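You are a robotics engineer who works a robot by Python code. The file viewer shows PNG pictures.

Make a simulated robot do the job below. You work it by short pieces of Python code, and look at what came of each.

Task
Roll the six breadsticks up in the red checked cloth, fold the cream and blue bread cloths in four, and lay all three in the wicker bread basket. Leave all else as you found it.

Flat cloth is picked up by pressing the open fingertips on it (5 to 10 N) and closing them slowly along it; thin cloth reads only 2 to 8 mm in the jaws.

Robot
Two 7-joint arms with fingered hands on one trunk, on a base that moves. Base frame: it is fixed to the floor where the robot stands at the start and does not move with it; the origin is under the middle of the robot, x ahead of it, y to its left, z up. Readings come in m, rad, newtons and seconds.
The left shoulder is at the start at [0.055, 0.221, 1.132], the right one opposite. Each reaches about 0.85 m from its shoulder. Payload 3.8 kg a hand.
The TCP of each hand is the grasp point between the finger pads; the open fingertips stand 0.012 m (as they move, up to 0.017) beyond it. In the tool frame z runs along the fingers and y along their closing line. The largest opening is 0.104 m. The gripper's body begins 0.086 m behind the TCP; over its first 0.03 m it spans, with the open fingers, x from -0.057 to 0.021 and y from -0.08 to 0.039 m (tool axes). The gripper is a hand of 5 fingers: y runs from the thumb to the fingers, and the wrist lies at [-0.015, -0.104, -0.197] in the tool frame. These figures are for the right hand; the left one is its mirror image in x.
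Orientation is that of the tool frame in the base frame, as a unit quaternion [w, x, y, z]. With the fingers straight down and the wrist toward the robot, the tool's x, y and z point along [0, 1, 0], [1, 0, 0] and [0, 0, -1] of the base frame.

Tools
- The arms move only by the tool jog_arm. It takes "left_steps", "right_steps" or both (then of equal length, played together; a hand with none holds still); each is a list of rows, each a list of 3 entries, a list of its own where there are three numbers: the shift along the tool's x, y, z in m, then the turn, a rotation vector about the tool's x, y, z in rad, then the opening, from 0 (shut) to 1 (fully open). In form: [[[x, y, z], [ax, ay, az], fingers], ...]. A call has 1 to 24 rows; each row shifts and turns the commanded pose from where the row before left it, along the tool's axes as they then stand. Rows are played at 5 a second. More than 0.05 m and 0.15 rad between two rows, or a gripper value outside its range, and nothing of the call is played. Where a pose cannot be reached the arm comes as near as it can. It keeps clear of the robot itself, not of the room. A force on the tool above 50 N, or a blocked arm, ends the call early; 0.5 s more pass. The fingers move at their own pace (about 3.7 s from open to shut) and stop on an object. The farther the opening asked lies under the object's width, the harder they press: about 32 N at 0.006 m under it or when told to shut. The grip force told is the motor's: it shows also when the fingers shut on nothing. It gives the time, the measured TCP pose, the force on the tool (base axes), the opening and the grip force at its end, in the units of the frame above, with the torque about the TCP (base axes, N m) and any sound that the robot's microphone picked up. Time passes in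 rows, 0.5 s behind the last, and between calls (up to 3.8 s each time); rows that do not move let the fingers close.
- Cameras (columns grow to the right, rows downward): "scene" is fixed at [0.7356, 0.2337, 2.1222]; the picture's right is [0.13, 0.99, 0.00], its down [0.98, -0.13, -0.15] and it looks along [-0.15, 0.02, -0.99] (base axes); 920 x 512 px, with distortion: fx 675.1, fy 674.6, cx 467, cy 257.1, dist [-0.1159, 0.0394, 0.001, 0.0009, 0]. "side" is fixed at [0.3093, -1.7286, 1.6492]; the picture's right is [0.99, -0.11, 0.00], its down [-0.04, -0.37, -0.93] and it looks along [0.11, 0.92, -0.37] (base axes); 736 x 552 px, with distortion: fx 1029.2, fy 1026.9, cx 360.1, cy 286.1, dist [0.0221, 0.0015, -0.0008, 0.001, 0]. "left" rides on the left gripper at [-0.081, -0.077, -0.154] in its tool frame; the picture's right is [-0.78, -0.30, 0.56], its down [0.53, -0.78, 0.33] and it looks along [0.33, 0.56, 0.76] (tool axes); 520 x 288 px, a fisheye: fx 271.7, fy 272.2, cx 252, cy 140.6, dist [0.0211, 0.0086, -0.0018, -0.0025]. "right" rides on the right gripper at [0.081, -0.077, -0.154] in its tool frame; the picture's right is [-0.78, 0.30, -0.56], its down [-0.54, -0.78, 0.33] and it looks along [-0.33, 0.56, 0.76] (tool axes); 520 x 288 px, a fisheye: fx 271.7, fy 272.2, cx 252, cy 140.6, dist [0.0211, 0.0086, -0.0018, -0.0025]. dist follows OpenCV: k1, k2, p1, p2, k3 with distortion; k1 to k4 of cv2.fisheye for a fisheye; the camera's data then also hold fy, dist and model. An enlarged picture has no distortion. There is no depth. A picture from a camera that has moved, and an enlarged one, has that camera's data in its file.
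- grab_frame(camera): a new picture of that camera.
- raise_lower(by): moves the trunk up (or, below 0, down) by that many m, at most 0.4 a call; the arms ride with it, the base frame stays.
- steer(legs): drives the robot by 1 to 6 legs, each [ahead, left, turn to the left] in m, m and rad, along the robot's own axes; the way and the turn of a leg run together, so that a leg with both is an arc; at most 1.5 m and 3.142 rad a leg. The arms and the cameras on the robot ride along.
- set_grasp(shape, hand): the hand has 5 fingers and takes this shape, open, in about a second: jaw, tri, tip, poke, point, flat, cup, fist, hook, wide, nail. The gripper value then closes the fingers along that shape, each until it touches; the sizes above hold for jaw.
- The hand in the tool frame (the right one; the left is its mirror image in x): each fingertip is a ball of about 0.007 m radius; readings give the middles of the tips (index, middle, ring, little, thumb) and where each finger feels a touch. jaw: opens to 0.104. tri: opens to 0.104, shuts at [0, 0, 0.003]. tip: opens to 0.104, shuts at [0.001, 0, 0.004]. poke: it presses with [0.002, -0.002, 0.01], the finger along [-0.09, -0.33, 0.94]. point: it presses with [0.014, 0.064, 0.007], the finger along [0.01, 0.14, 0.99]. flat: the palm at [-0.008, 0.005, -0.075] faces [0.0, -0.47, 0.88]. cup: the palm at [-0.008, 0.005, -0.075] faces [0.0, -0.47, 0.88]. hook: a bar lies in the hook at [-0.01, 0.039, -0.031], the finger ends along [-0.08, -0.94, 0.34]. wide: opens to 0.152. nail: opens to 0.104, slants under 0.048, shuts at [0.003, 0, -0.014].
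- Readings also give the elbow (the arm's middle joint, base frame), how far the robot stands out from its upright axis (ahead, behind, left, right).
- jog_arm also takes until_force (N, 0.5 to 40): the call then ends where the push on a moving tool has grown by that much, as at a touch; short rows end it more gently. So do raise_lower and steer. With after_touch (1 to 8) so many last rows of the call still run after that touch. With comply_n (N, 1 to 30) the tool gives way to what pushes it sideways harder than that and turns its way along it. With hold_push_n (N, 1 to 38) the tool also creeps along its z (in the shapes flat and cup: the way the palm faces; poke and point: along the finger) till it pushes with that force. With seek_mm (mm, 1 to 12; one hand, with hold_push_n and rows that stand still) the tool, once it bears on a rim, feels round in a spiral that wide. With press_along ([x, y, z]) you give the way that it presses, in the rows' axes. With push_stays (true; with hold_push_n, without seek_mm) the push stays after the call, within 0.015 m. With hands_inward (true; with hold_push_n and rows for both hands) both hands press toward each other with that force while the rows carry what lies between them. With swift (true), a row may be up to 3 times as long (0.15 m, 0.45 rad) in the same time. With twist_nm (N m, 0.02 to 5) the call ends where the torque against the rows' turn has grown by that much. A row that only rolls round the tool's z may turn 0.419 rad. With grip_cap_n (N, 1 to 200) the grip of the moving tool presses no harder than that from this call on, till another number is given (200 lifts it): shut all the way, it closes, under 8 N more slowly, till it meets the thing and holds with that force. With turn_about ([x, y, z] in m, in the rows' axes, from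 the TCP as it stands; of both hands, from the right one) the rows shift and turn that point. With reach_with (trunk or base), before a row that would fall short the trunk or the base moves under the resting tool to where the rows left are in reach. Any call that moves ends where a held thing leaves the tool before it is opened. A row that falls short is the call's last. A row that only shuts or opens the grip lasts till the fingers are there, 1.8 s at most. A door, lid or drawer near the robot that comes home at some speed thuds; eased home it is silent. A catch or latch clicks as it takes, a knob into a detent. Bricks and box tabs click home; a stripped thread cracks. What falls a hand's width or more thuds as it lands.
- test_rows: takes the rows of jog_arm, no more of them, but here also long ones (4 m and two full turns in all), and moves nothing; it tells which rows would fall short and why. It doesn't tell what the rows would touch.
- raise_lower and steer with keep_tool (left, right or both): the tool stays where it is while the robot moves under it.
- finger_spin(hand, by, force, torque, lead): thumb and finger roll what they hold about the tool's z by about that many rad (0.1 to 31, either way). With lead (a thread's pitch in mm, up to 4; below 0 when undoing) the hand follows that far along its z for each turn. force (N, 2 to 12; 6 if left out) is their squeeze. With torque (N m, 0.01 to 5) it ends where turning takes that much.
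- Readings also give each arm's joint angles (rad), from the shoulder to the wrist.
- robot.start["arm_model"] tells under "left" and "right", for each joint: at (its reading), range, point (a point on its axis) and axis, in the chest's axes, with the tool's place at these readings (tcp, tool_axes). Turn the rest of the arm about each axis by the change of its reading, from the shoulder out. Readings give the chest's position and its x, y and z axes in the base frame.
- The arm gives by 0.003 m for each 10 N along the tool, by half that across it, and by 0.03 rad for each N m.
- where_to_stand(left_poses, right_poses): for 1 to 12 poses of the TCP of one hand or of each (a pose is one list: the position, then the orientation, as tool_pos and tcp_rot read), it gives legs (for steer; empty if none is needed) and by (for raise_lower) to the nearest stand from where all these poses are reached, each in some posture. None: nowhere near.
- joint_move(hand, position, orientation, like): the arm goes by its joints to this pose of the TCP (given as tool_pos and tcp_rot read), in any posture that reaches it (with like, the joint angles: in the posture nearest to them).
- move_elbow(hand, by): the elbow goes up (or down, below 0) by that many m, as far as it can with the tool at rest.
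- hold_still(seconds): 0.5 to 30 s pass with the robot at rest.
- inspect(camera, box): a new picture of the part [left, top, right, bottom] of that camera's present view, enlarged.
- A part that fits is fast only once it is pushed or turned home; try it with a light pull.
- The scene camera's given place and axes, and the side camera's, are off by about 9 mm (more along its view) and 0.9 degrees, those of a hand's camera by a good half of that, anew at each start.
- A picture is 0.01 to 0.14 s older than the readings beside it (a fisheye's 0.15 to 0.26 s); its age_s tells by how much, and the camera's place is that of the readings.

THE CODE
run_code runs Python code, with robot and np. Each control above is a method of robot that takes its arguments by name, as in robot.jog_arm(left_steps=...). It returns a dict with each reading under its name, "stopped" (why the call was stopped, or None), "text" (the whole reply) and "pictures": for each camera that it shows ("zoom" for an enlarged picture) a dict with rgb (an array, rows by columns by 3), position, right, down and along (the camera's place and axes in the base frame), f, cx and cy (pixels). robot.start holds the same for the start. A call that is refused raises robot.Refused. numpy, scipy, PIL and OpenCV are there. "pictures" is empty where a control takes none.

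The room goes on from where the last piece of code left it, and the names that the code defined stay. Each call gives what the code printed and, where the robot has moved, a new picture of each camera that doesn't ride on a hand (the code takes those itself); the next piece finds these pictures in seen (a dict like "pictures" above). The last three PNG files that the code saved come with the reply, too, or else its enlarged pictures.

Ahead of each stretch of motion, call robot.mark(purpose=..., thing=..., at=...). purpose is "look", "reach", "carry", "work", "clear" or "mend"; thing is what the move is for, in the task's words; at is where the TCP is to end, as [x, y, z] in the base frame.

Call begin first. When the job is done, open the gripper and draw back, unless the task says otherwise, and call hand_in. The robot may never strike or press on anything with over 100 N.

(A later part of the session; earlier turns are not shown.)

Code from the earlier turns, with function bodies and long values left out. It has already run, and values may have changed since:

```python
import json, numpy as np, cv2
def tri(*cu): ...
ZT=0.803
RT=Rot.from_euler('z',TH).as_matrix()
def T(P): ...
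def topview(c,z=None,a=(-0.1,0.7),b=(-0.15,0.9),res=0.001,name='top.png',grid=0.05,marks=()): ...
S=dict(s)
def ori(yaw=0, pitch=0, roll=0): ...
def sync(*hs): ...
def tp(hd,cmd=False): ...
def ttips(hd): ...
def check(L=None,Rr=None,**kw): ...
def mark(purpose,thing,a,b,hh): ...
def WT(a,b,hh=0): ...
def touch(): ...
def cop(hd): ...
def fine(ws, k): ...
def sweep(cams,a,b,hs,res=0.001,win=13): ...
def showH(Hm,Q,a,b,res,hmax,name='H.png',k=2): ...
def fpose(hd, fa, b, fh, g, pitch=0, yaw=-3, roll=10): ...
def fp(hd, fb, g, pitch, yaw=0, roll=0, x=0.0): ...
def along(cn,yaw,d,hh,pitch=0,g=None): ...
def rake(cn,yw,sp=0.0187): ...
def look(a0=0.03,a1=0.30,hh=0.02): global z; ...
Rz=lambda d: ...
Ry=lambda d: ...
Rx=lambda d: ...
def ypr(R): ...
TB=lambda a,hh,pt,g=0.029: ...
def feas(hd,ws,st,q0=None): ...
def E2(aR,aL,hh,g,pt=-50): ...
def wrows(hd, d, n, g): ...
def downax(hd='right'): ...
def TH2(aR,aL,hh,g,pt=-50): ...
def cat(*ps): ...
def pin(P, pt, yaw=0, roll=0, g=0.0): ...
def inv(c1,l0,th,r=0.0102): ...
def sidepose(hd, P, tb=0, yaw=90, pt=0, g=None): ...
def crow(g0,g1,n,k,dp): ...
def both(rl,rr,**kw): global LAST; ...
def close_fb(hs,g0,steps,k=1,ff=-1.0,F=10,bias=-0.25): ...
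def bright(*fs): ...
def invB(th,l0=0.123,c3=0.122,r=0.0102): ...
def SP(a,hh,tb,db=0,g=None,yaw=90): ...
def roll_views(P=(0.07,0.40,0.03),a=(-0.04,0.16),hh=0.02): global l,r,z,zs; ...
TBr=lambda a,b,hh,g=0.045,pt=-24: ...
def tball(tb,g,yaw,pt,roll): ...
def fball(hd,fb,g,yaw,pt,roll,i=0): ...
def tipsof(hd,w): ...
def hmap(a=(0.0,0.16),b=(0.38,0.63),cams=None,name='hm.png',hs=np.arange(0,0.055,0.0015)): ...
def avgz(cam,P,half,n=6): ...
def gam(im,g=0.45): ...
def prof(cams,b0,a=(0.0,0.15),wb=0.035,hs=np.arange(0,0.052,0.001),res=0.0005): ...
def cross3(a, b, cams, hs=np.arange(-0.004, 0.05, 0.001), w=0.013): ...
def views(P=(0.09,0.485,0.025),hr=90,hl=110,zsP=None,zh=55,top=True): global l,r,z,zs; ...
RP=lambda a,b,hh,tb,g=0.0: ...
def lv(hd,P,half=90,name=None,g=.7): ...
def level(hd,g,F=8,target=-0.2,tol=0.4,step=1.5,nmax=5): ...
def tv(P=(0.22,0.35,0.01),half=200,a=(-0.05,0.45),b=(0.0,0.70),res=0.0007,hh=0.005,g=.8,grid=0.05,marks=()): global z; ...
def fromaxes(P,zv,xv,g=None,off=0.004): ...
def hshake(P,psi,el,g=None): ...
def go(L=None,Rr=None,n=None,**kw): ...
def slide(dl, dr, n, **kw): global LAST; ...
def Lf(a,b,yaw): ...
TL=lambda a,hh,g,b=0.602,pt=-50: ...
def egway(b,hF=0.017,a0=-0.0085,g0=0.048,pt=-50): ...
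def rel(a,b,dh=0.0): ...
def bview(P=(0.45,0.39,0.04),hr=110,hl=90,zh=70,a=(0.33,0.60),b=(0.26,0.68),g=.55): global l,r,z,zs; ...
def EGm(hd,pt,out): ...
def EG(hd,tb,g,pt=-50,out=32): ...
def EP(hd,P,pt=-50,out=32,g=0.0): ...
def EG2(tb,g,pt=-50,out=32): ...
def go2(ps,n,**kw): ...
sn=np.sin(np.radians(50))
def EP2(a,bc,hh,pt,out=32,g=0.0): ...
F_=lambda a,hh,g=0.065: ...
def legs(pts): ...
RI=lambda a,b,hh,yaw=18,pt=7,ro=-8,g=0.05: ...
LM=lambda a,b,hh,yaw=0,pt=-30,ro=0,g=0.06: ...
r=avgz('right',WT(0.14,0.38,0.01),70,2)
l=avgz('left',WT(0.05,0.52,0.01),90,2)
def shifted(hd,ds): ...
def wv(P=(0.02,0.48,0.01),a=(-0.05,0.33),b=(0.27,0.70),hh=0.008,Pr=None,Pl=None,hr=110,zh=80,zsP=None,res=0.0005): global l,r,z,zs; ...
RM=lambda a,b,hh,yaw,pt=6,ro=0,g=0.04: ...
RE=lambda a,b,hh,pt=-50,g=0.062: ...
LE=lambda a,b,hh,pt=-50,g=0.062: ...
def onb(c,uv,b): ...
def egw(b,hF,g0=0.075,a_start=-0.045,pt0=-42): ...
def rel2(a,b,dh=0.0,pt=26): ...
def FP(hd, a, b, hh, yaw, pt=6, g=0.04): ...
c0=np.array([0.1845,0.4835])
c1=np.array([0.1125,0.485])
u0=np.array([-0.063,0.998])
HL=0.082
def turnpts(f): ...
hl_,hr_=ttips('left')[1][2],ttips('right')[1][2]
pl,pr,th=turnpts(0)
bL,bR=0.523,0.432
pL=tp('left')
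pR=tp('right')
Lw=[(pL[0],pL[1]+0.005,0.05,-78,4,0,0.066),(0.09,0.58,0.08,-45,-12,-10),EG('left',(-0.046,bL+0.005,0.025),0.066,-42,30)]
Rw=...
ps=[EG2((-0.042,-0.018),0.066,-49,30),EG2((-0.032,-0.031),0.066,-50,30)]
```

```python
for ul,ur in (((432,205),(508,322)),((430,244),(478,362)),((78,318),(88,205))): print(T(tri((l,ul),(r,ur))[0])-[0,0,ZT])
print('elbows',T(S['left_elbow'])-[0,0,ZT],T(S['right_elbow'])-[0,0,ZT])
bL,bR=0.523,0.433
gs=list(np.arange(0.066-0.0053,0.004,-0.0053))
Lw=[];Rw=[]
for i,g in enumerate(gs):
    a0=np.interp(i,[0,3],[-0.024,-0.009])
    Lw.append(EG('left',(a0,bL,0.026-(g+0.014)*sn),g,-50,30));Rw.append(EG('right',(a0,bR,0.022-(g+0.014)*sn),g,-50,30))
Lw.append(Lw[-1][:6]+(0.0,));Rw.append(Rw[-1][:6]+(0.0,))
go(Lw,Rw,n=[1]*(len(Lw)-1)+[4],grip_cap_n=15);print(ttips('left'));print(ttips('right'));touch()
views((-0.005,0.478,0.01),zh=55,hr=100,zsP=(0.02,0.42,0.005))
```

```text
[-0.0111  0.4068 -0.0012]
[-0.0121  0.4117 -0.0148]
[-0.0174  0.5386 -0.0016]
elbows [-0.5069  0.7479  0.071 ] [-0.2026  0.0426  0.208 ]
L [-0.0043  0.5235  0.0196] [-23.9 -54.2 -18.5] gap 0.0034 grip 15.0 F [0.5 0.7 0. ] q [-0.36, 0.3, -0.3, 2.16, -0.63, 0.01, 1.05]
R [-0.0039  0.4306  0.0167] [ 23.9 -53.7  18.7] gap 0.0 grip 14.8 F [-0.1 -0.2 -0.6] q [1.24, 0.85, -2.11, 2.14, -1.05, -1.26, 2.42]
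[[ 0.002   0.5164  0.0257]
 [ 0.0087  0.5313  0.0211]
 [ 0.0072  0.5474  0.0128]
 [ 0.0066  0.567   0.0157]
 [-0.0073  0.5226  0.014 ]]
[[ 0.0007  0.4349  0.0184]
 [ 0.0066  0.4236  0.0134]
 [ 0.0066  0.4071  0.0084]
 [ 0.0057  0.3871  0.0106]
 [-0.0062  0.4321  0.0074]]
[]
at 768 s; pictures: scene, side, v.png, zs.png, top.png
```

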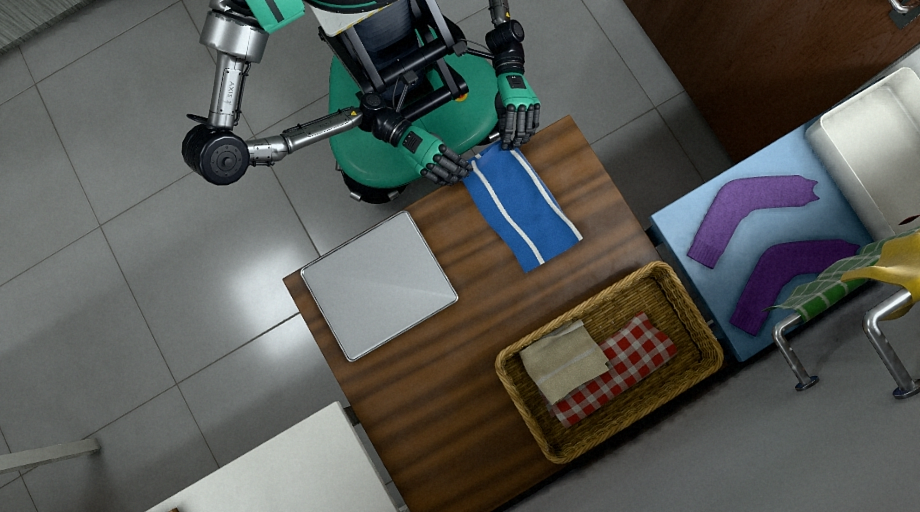

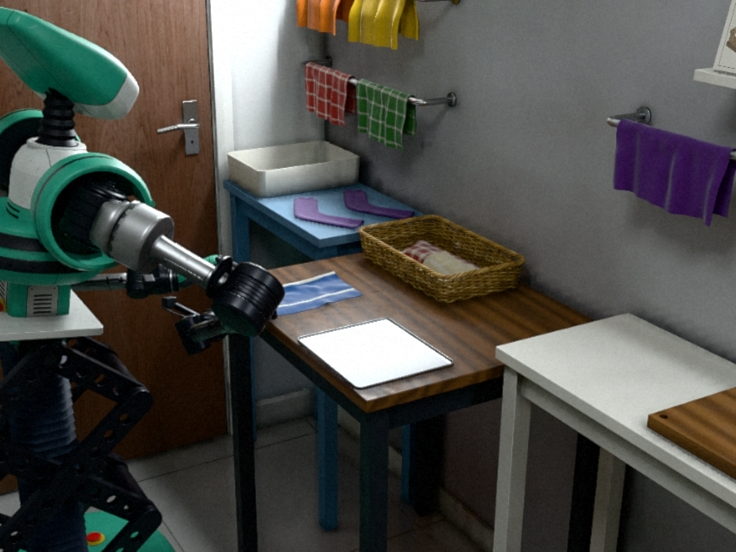

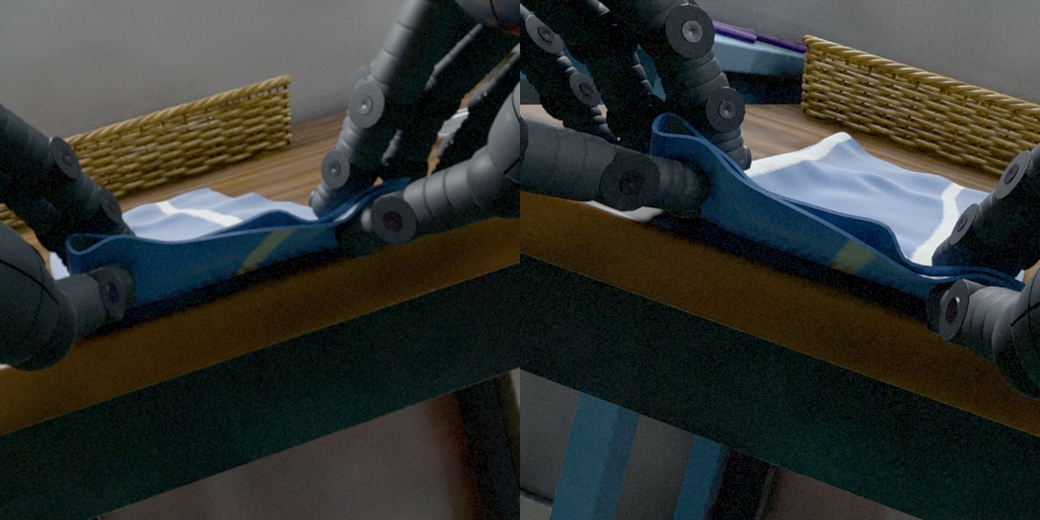

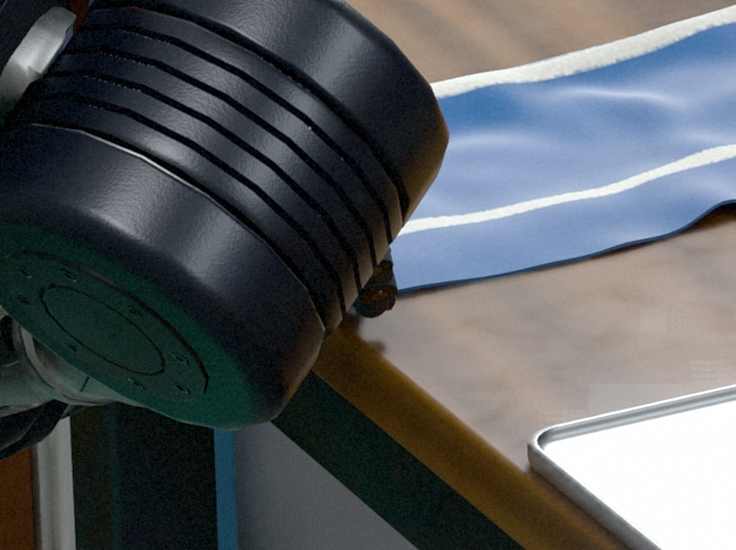

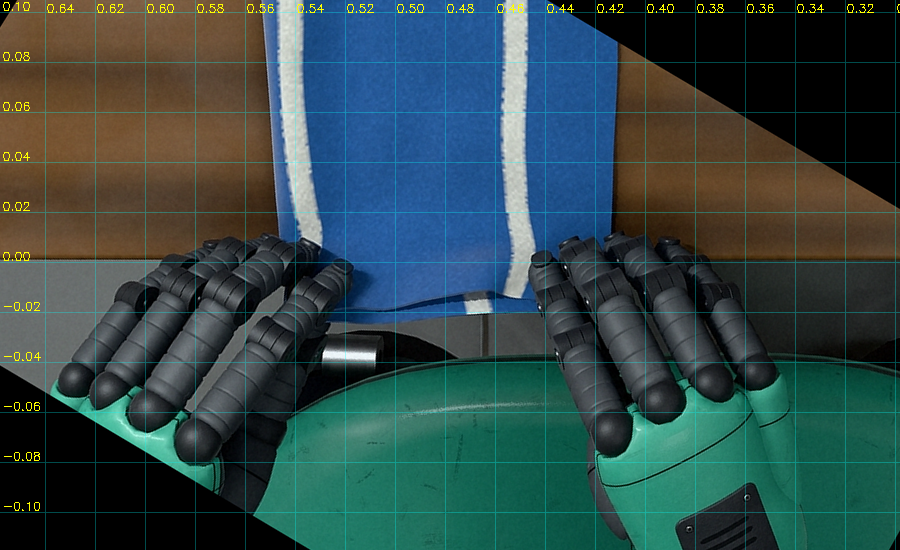

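```python
z=avgz('scene',WT(0.14,0.49,0.005),110,3);z['rgb']=gam(z['rgb'],.6);topview(z,ZT+0.006,(-0.02,0.28),(0.37,0.61),0.00035,'top.png',0.02)
```

```text
at 768 s; pictures: top.png
```

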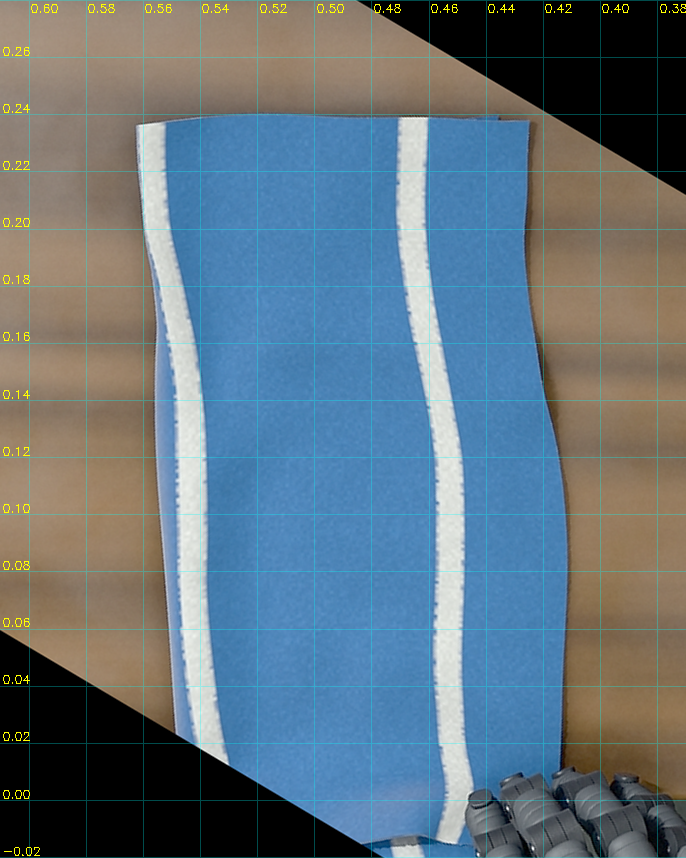

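```python
mark('work','blue bread cloth, second fold',0.208,0.494,0.03)
DP=0.0885
def EPs(aL,aR,bc,hh,pt,out=30,g=0.0): return EP('left',(aL,bc+DP/2,hh),pt,out,g),EP('right',(aR,bc-DP/2,hh-0.002),pt,out,g)
ps=[EPs(0.012,0.012,0.479,0.06,-42),EPs(0.08,0.082,0.484,0.098,-24),EPs(0.15,0.153,0.49,0.082,-6),EPs(0.193,0.197,0.493,0.048,10),EPs(0.205,0.209,0.494,0.031,22)]
check([p[0] for p in ps],[p[1] for p in ps],n=[3,4,4,3,3])
go2(ps,[3,4,4,3,3]);print(ttips('left'));print(ttips('right'));print('elbows',T(S['left_elbow'])-[0,0,ZT],T(S['right_elbow'])-[0,0,ZT])
views((0.19,0.494,0.02),zh=55,hr=110,zsP=(0.18,0.46,0.02))
```

```text
17 rows: every row is in reach
left 
L [0.2071 0.5401 0.0349] [ 12.3  25.2 -27.6] gap 0.0034 grip 14.6 F [-0.3 -0.4  0.5] q [1.13, 0.32, -0.7, 1.06, 1.01, -1.31, 0.65]
R [0.2112 0.447  0.0333] [-11.9  25.1  27.8] gap 0.0 grip 14.2 F [-0.   0.4 -0.1] q [1.7, 0.34, -1.89, 0.98, 1.95, -0.79, 0.78]
[[0.2148 0.5329 0.0307]
 [0.2125 0.5479 0.023 ]
 [0.2041 0.564  0.0218]
 [0.2066 0.5835 0.0233]
 [0.2021 0.5393 0.0358]]
[[0.2142 0.4512 0.0295]
 [0.211  0.4398 0.0233]
 [0.2066 0.4235 0.0208]
 [0.2084 0.4035 0.0223]
 [0.2016 0.4484 0.0326]]
elbows [-0.1379  0.7571  0.1859] [-0.0971  0.1715  0.3111]
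at 772 s; pictures: scene, side, v.png, zs.png, top.png
```

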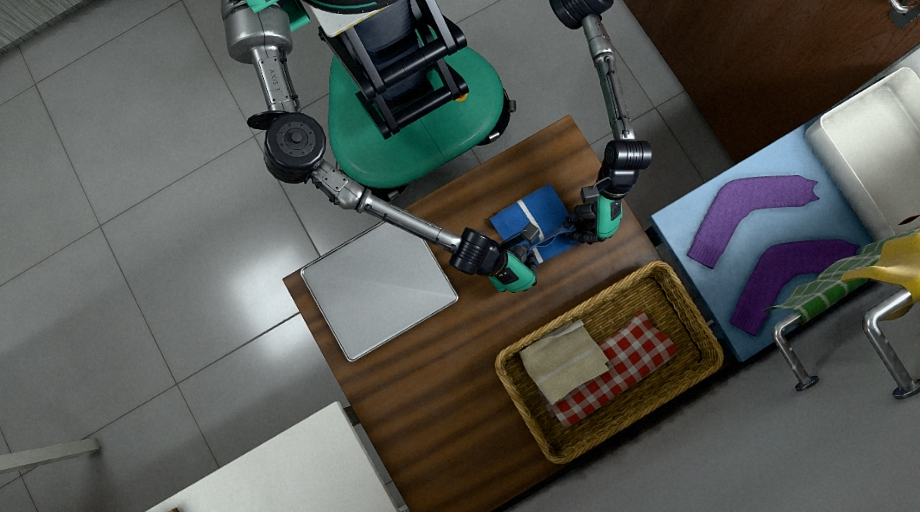

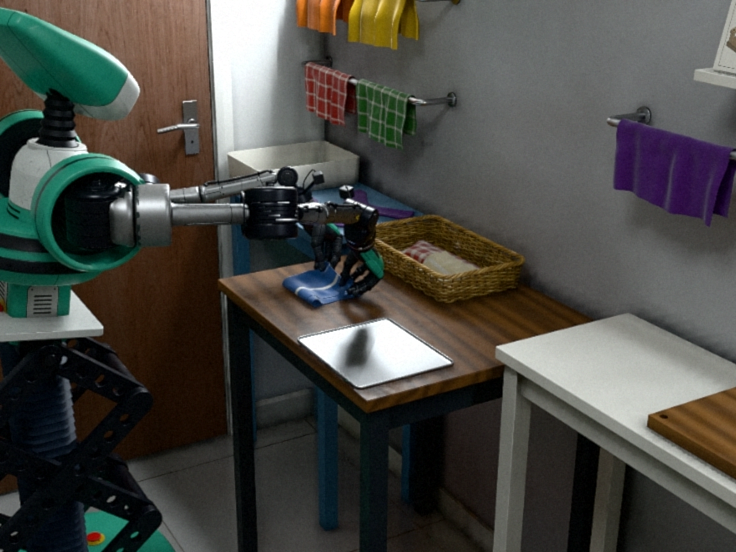

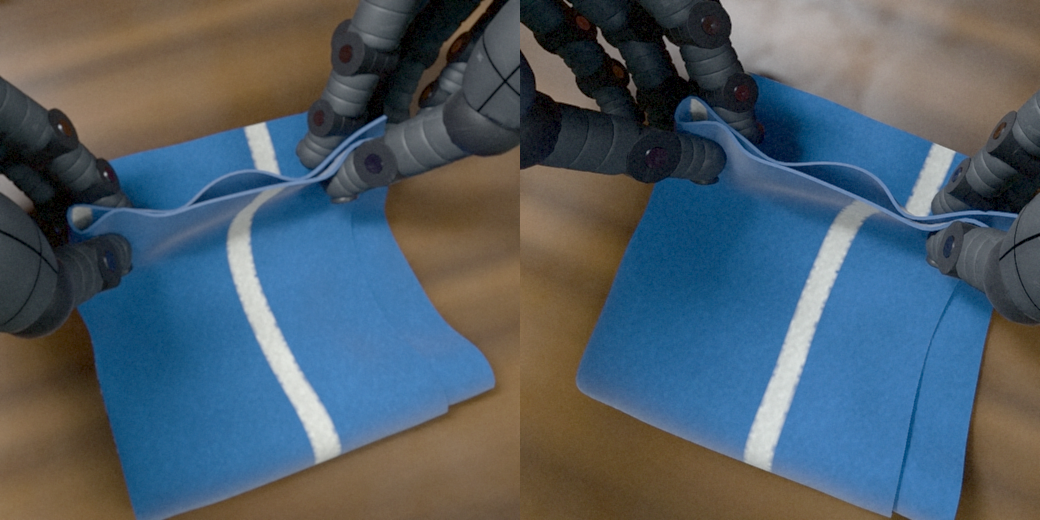

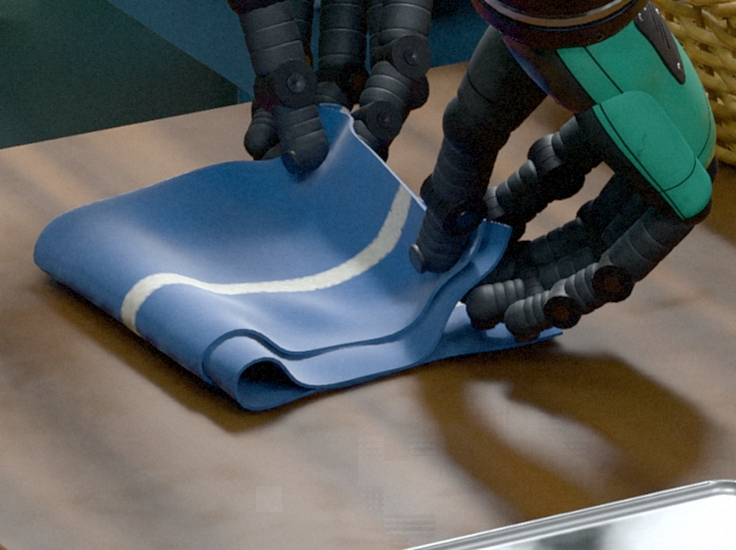

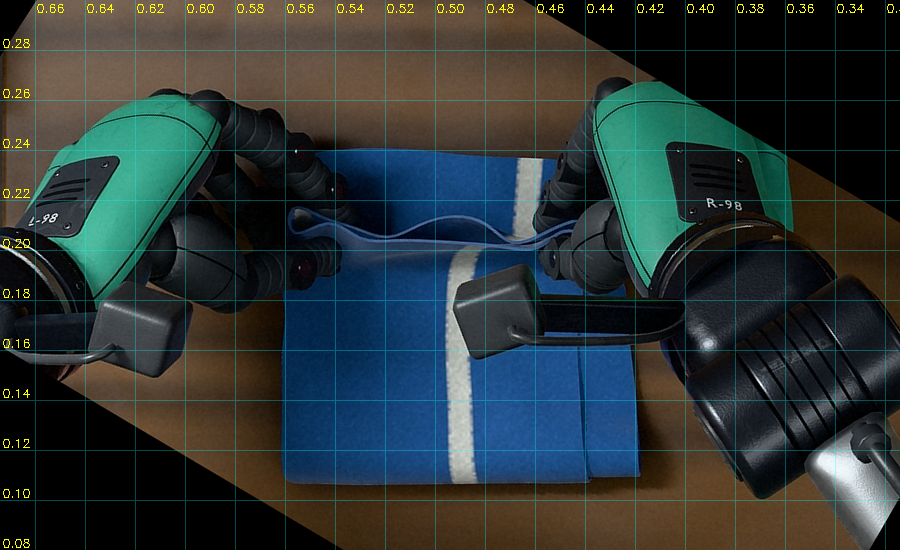

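```python
bL,bR=0.539,0.448
ps=[EG2((0.203,0.034),0.03,8,30),EG2((0.218,0.029),0.04,-5,30),EG2((0.236,0.031),0.04,-12,30)]
go2(ps,[4,3,3])
mark('clear','blue bread cloth',0.2,0.45,0.06)
go2([EG2((0.23,0.06),0.04,-10,30)],[2])
views((0.18,0.494,0.01),zh=55,hr=110,zsP=(0.18,0.46,0.01))
```

```text
L [0.2615 0.5405 0.0393] [ -6.7 -13.8 -29.4] gap 0.039 grip 0.0 F [0.  0.9 0.3] q [0.93, 0.41, -0.7, 1.29, 0.78, -0.74, 0.59]
R [0.2612 0.4471 0.0392] [  6.5 -13.4  29.5] gap 0.04 grip 0.0 F [-0.2 -0.3 -0.5] q [1.67, 0.45, -1.95, 1.25, 0.78, -0.32, 1.65]
L [0.2564 0.54   0.0678] [ -5.5 -11.6 -29.3] gap 0.039 grip 0.1 F [ 0.   0.5 -0.1] q [0.97, 0.42, -0.69, 1.34, 0.78, -0.84, 0.64]
R [0.2554 0.4473 0.0674] [  6.  -11.4  29.3] gap 0.04 grip 0.1 F [ 0.1 -0.1 -1. ] q [1.8, 0.46, -2.04, 1.31, 0.96, -0.33, 1.59]
at 776 s; pictures: scene, side, v.png, zs.png, top.png
```

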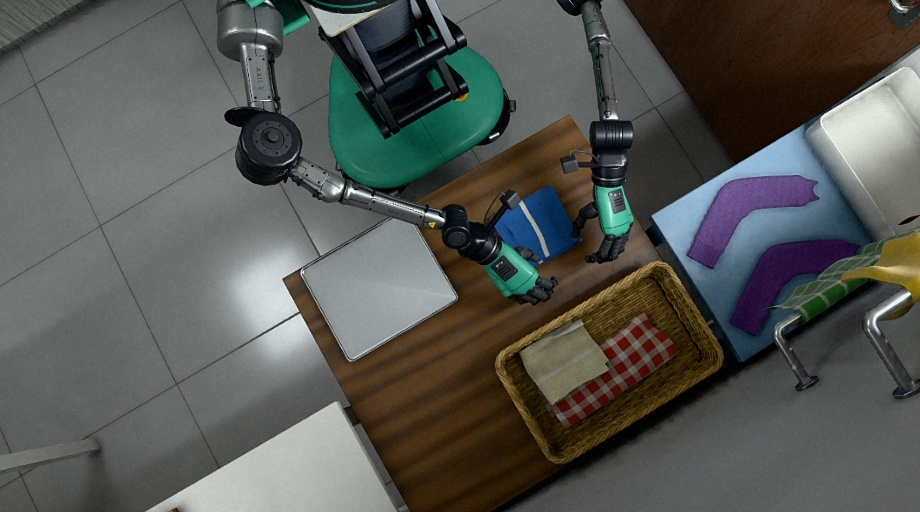

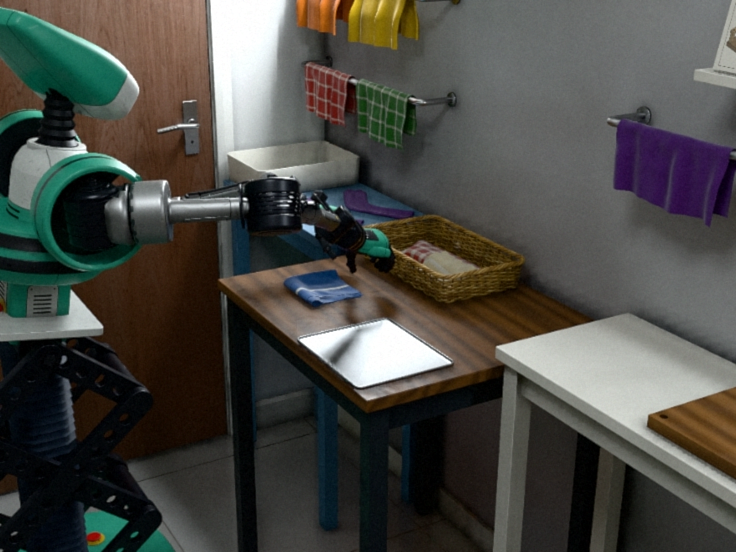

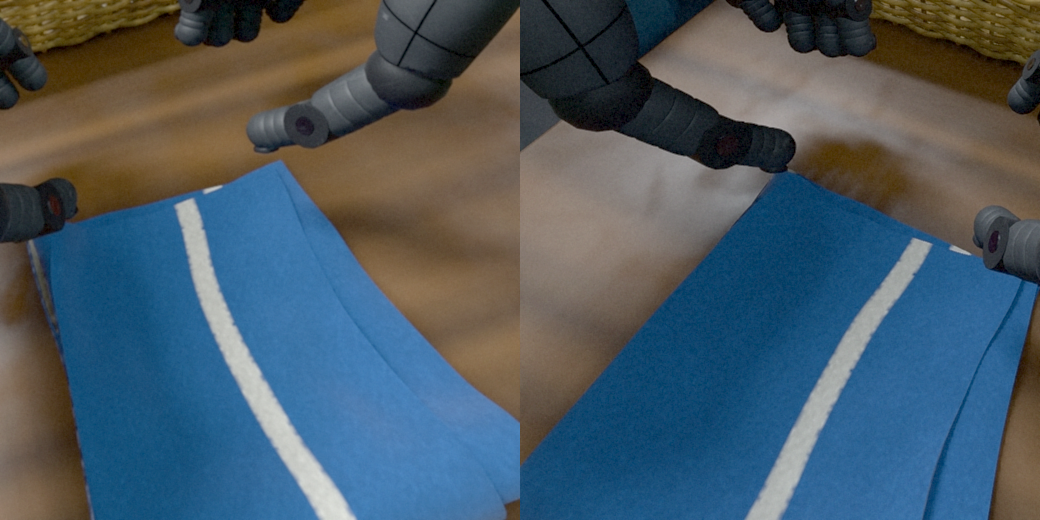

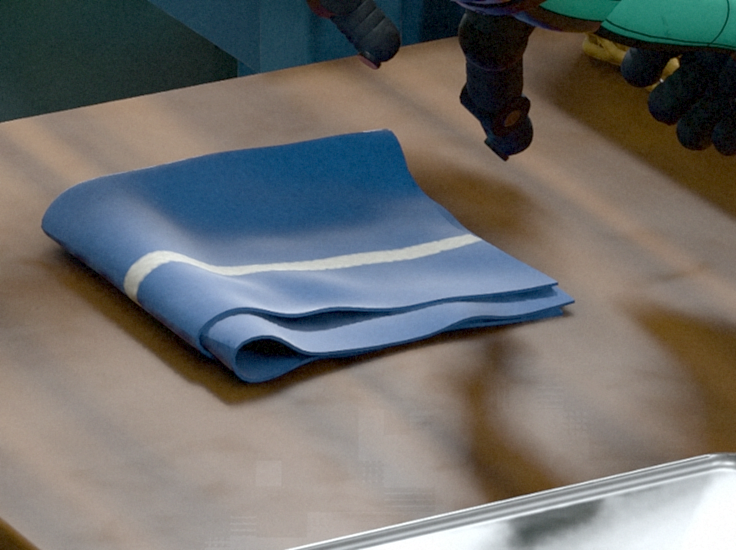

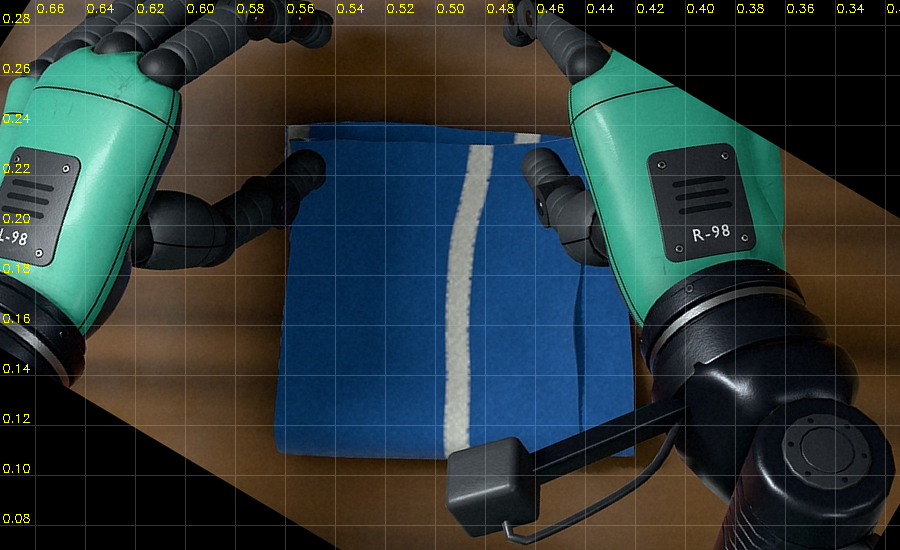

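```python
mark('reach','folded blue bread cloth',0.187,0.485,0.016)
Rw=[(0.225,0.47,0.06,3,-6,15,0.05),(0.19,0.487,0.042,0,-1,0),(0.187,0.488,0.018,0,-0.8,0)]
Lw=[EG('left',(0.17,0.62,0.08),0.066,-15,30),EG('left',(0.07,0.635,0.07),0.066,-25,30),EG('left',(0.02,0.635,0.06),0.066,-30,30)]
go(Lw,Rw,n=[3,3,2])
both(None,wrows('right',(0,0,0),3,0.05),hold_push_n=4)
mark('carry','folded blue bread cloth',0.055,0.488,0.015)
slide(None,(-0.133,0,0),10,hold_push_n=4,press_along=downax('right'))
views((0.03,0.49,0.012),zh=55,hr=110)
```

```text
L [0.0532 0.6353 0.0826] [-15.8 -33.5 -25.6] gap 0.065 grip 0.1 F [-0.1  0.9  0. ] q [-0.09, 0.94, -0.11, 2.28, 0.45, -0.47, 0.9]
R [0.1862 0.4886 0.0184] [ 0.2 -0.5 -0.1] gap 0.0489 grip 0.1 F [ 0.1 -0.5  0.5] q [1.82, 0.17, -2.04, 1.31, 1.07, -0.95, 1.44]
R [0.1867 0.4887 0.0167] [ 0.2 -0.9  0.1] gap 0.0489 grip 0.1 F [-0.8 -0.9  3.6] q [1.81, 0.16, -2.04, 1.3, 1.06, -0.94, 1.45]
[]
[array([0.0135, 0.039 , 0.0006])]
R [0.0544 0.4882 0.0148] [ 0.1 -0.9 -0.1] gap 0.0504 grip 0.1 F [ 1.4 -0.8  3.8] q [1.85, 0.31, -2.04, 1.86, 0.85, -1.2, 1.82]
[]
[array([0.017 , 0.0273, 0.0004])]
at 782 s; pictures: scene, side, v.png, zs.png, top.png
```

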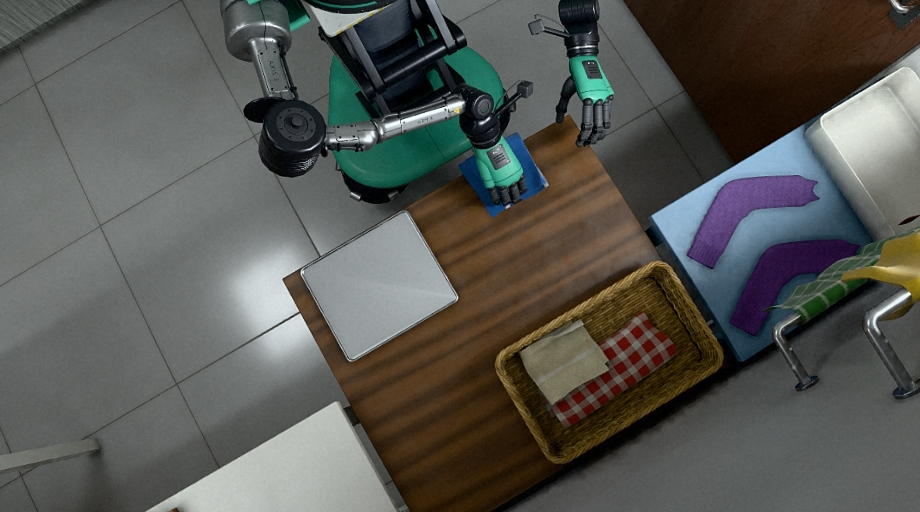

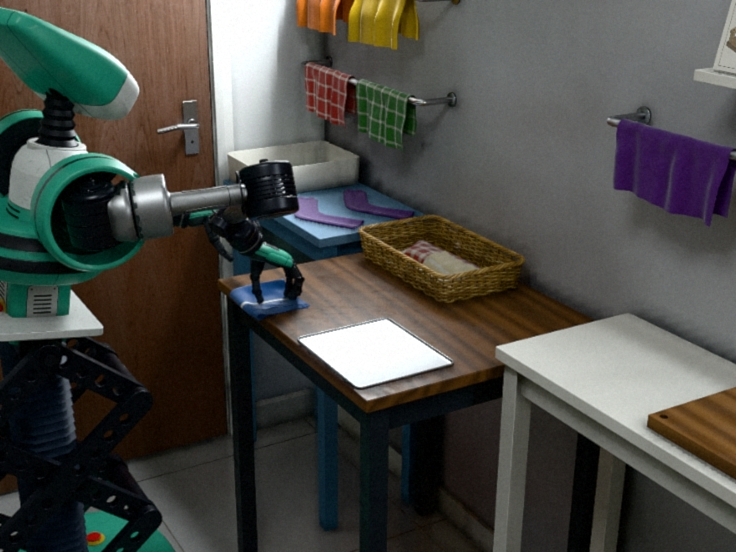

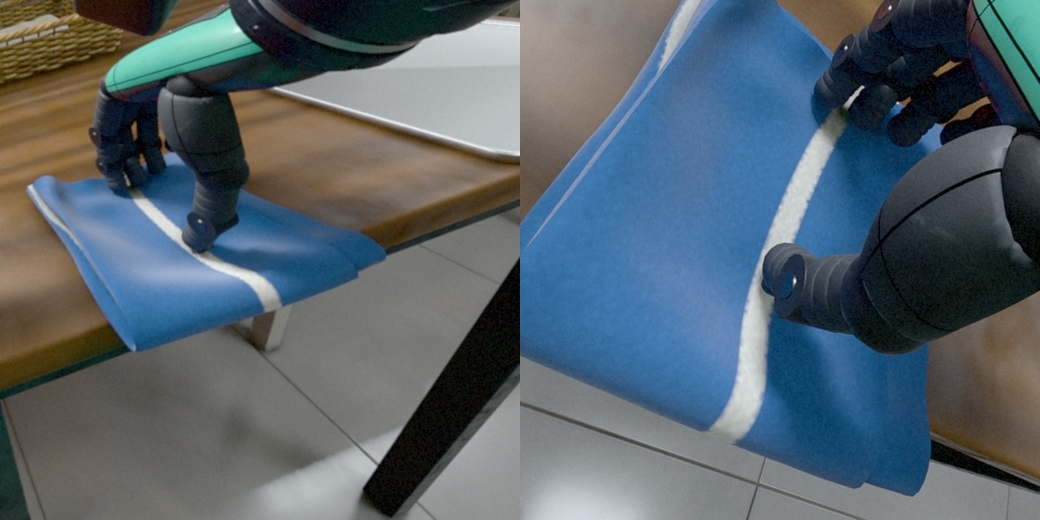

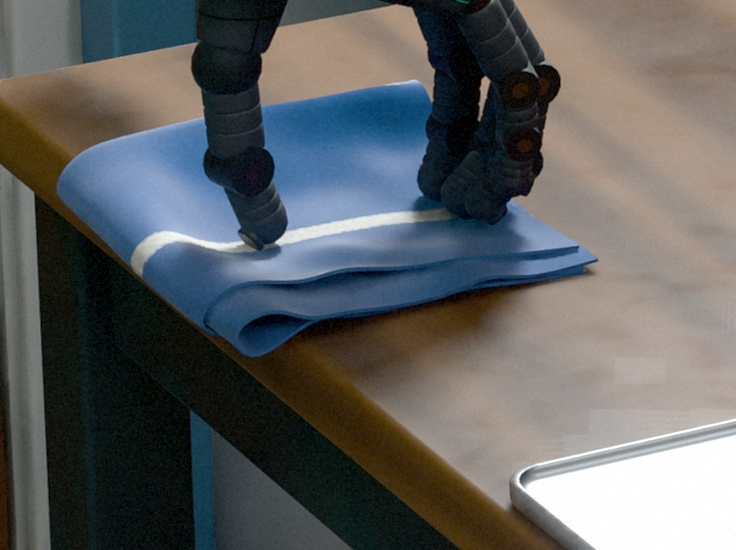

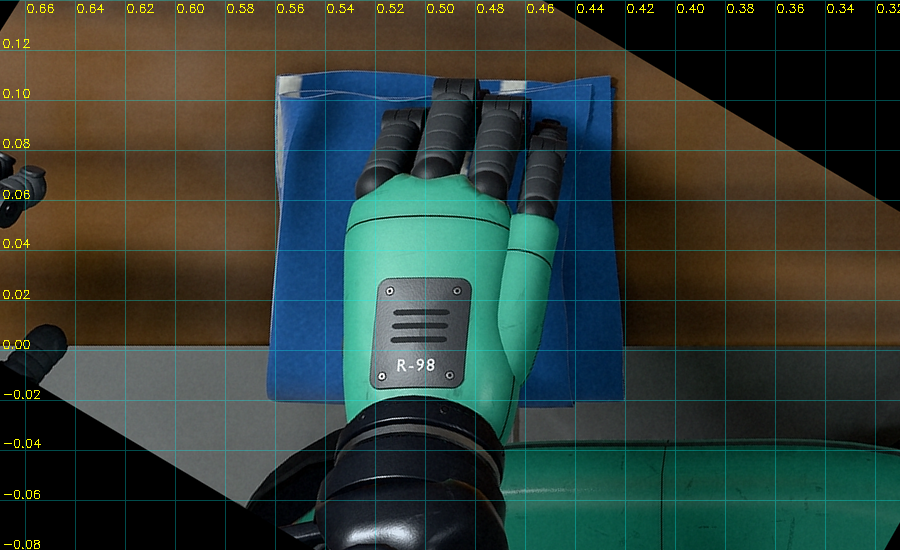

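```python
bL,bR=0.543,0.456
mark('reach','folded blue bread cloth',-0.005,0.456,0.012)
Rw=[(0.05,0.486,0.042,1,-3,2,0.07),EG('right',(-0.025,0.462,0.04),0.07,-25,20),EG('right',(-0.048,bR,0.015),0.07,-42,30),EG('right',(-0.044,bR,-0.02),0.07,-49,30),EG('right',(-0.032,bR,-0.031),0.07,-50,30)]
Lw=[EG('left',(0.008,0.63,0.055),0.07,-32,30),EG('left',(-0.03,0.59,0.04),0.07,-38,30),EG('left',(-0.048,bL+0.004,0.015),0.07,-43,30),EG('left',(-0.044,bL,-0.02),0.07,-49,30),EG('left',(-0.032,bL,-0.029),0.07,-50,30)]
go(Lw,Rw,n=[2,4,3,2,1]);print(ttips('left'));print(ttips('right'));print('elbows',T(S['left_elbow'])-[0,0,ZT],T(S['right_elbow'])-[0,0,ZT])
views((-0.005,0.5,0.0),zh=55,hr=100,zsP=(0.02,0.44,0.005))
```

```text
L [-0.0069  0.5441  0.0057] [-23.6 -54.  -18.6] gap 0.0689 grip 0.0 F [0.1 1.2 0.3] q [-0.39, 0.34, -0.26, 2.14, -0.15, 0.07, 0.62]
R [-0.007   0.4538  0.0015] [ 23.6 -53.5  18.9] gap 0.0731 grip 0.1 F [-0.2 -0.4 -0.6] q [1.24, 0.73, -2.15, 2.08, -1.01, -1.33, 2.42]
[[ 0.0206  0.5369  0.0374]
 [ 0.0271  0.5513  0.0316]
 [ 0.0302  0.5678  0.0298]
 [ 0.0281  0.5868  0.0334]
 [-0.0331  0.5426 -0.0291]]
[[ 0.0206  0.4612  0.0335]
 [ 0.0282  0.4462  0.0286]
 [ 0.0317  0.4305  0.0249]
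 [ 0.0296  0.4105  0.028 ]
 [-0.0332  0.4555 -0.0334]]
elbows [-0.5039  0.7729  0.077 ] [-0.1821  0.0651  0.2051]
at 786 s; pictures: scene, side, v.png, zs.png, top.png
```

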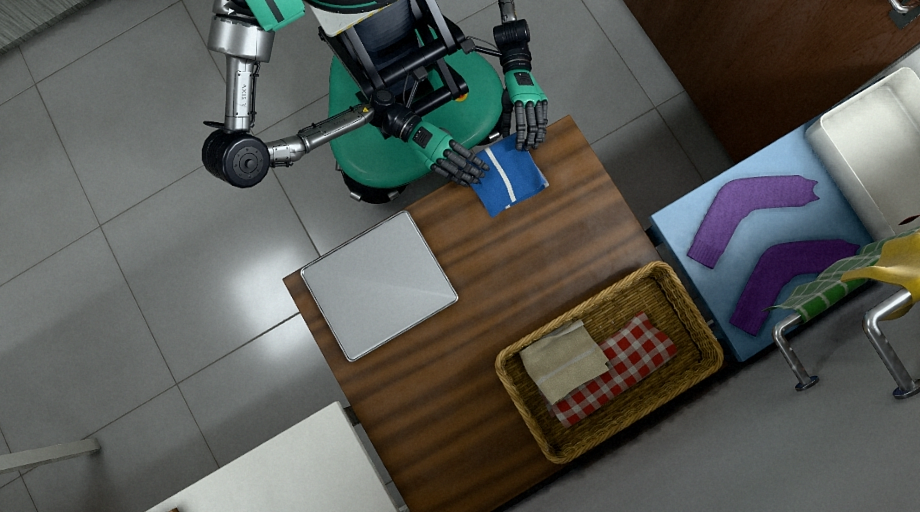

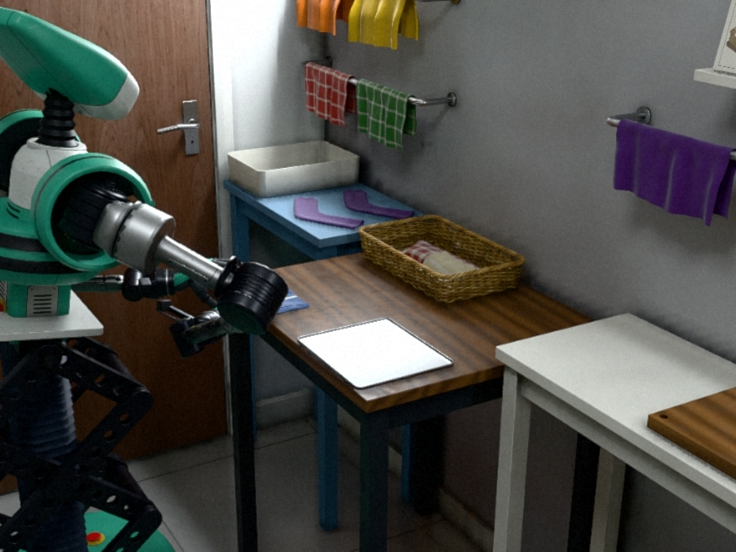

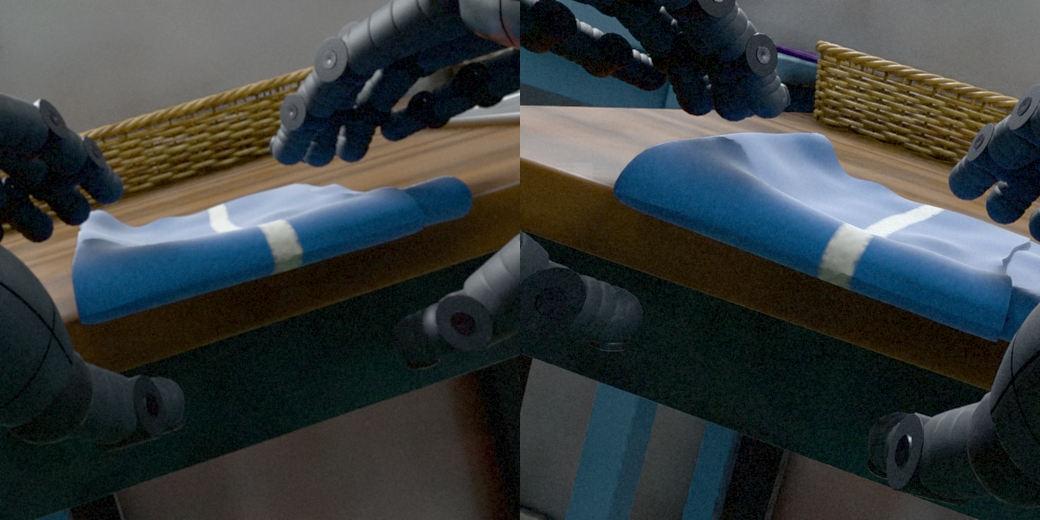

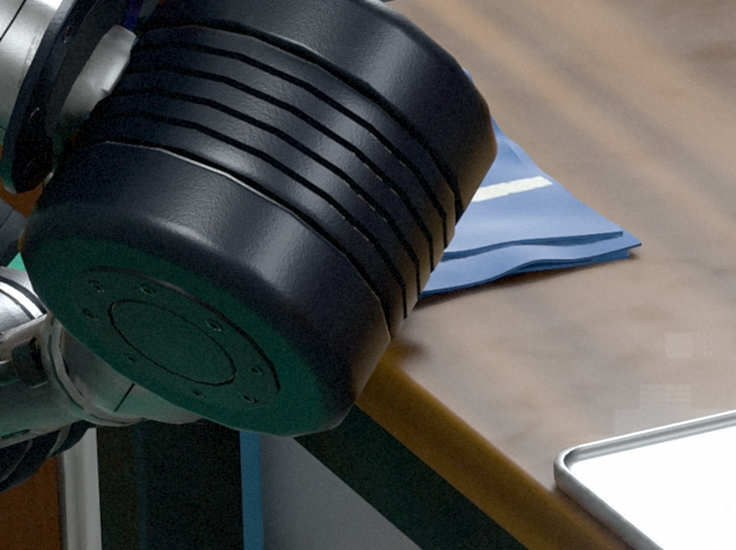

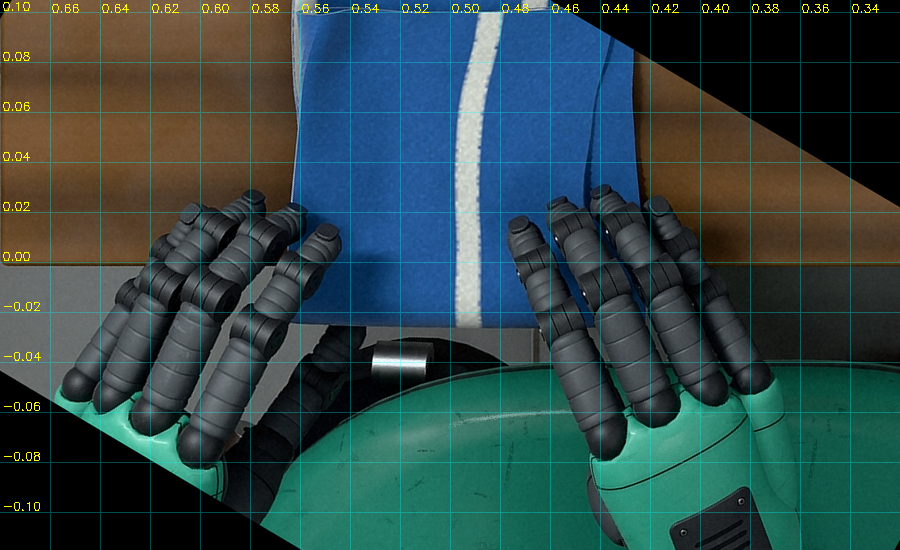

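```python
gs=list(np.arange(0.07-0.0053,0.008,-0.0053))
Lw=[];Rw=[]
for i,g in enumerate(gs):
    a0=np.interp(i,[0,4],[-0.026,-0.0085]);hl2=np.interp(i,[0,7,11],[0.038,0.036,0.031])
    Lw.append(EG('left',(a0,bL,hl2-(g+0.014)*sn),g,-50,30));Rw.append(EG('right',(a0,bR,0.027-(g+0.014)*sn),g,-50,30))
Lw.append(Lw[-1][:6]+(0.0,));Rw.append(Rw[-1][:6]+(0.0,))
go(Lw,Rw,n=[1]*(len(Lw)-1)+[4],grip_cap_n=15);print(ttips('left'));print(ttips('right'));touch()
views((0.0,0.5,0.012),zh=55,hr=100,zsP=(0.02,0.44,0.005))
```

```text
L [-0.0018  0.5441  0.0246] [-23.6 -54.  -18.6] gap 0.006 grip 15.5 F [ 0.1  0.5 -0.2] q [-0.37, 0.36, -0.26, 2.19, -0.14, 0.01, 0.63]
R [-0.0025  0.4538  0.0181] [ 23.8 -53.7  19. ] gap 0.0055 grip 15.6 F [ 0.2  0.1 -0.8] q [1.26, 0.76, -2.12, 2.12, -0.98, -1.31, 2.39]
[[ 0.0043  0.5367  0.031 ]
 [ 0.0101  0.5518  0.0256]
 [ 0.0117  0.5678  0.0189]
 [ 0.0104  0.5863  0.0223]
 [-0.0055  0.5425  0.0191]]
[[ 0.0023  0.4609  0.0239]
 [ 0.01    0.4455  0.0196]
 [ 0.0116  0.4308  0.0121]
 [ 0.0089  0.4103  0.0144]
 [-0.0058  0.4553  0.0121]]
[]
at 789 s; pictures: scene, side, v.png, zs.png, top.png
```

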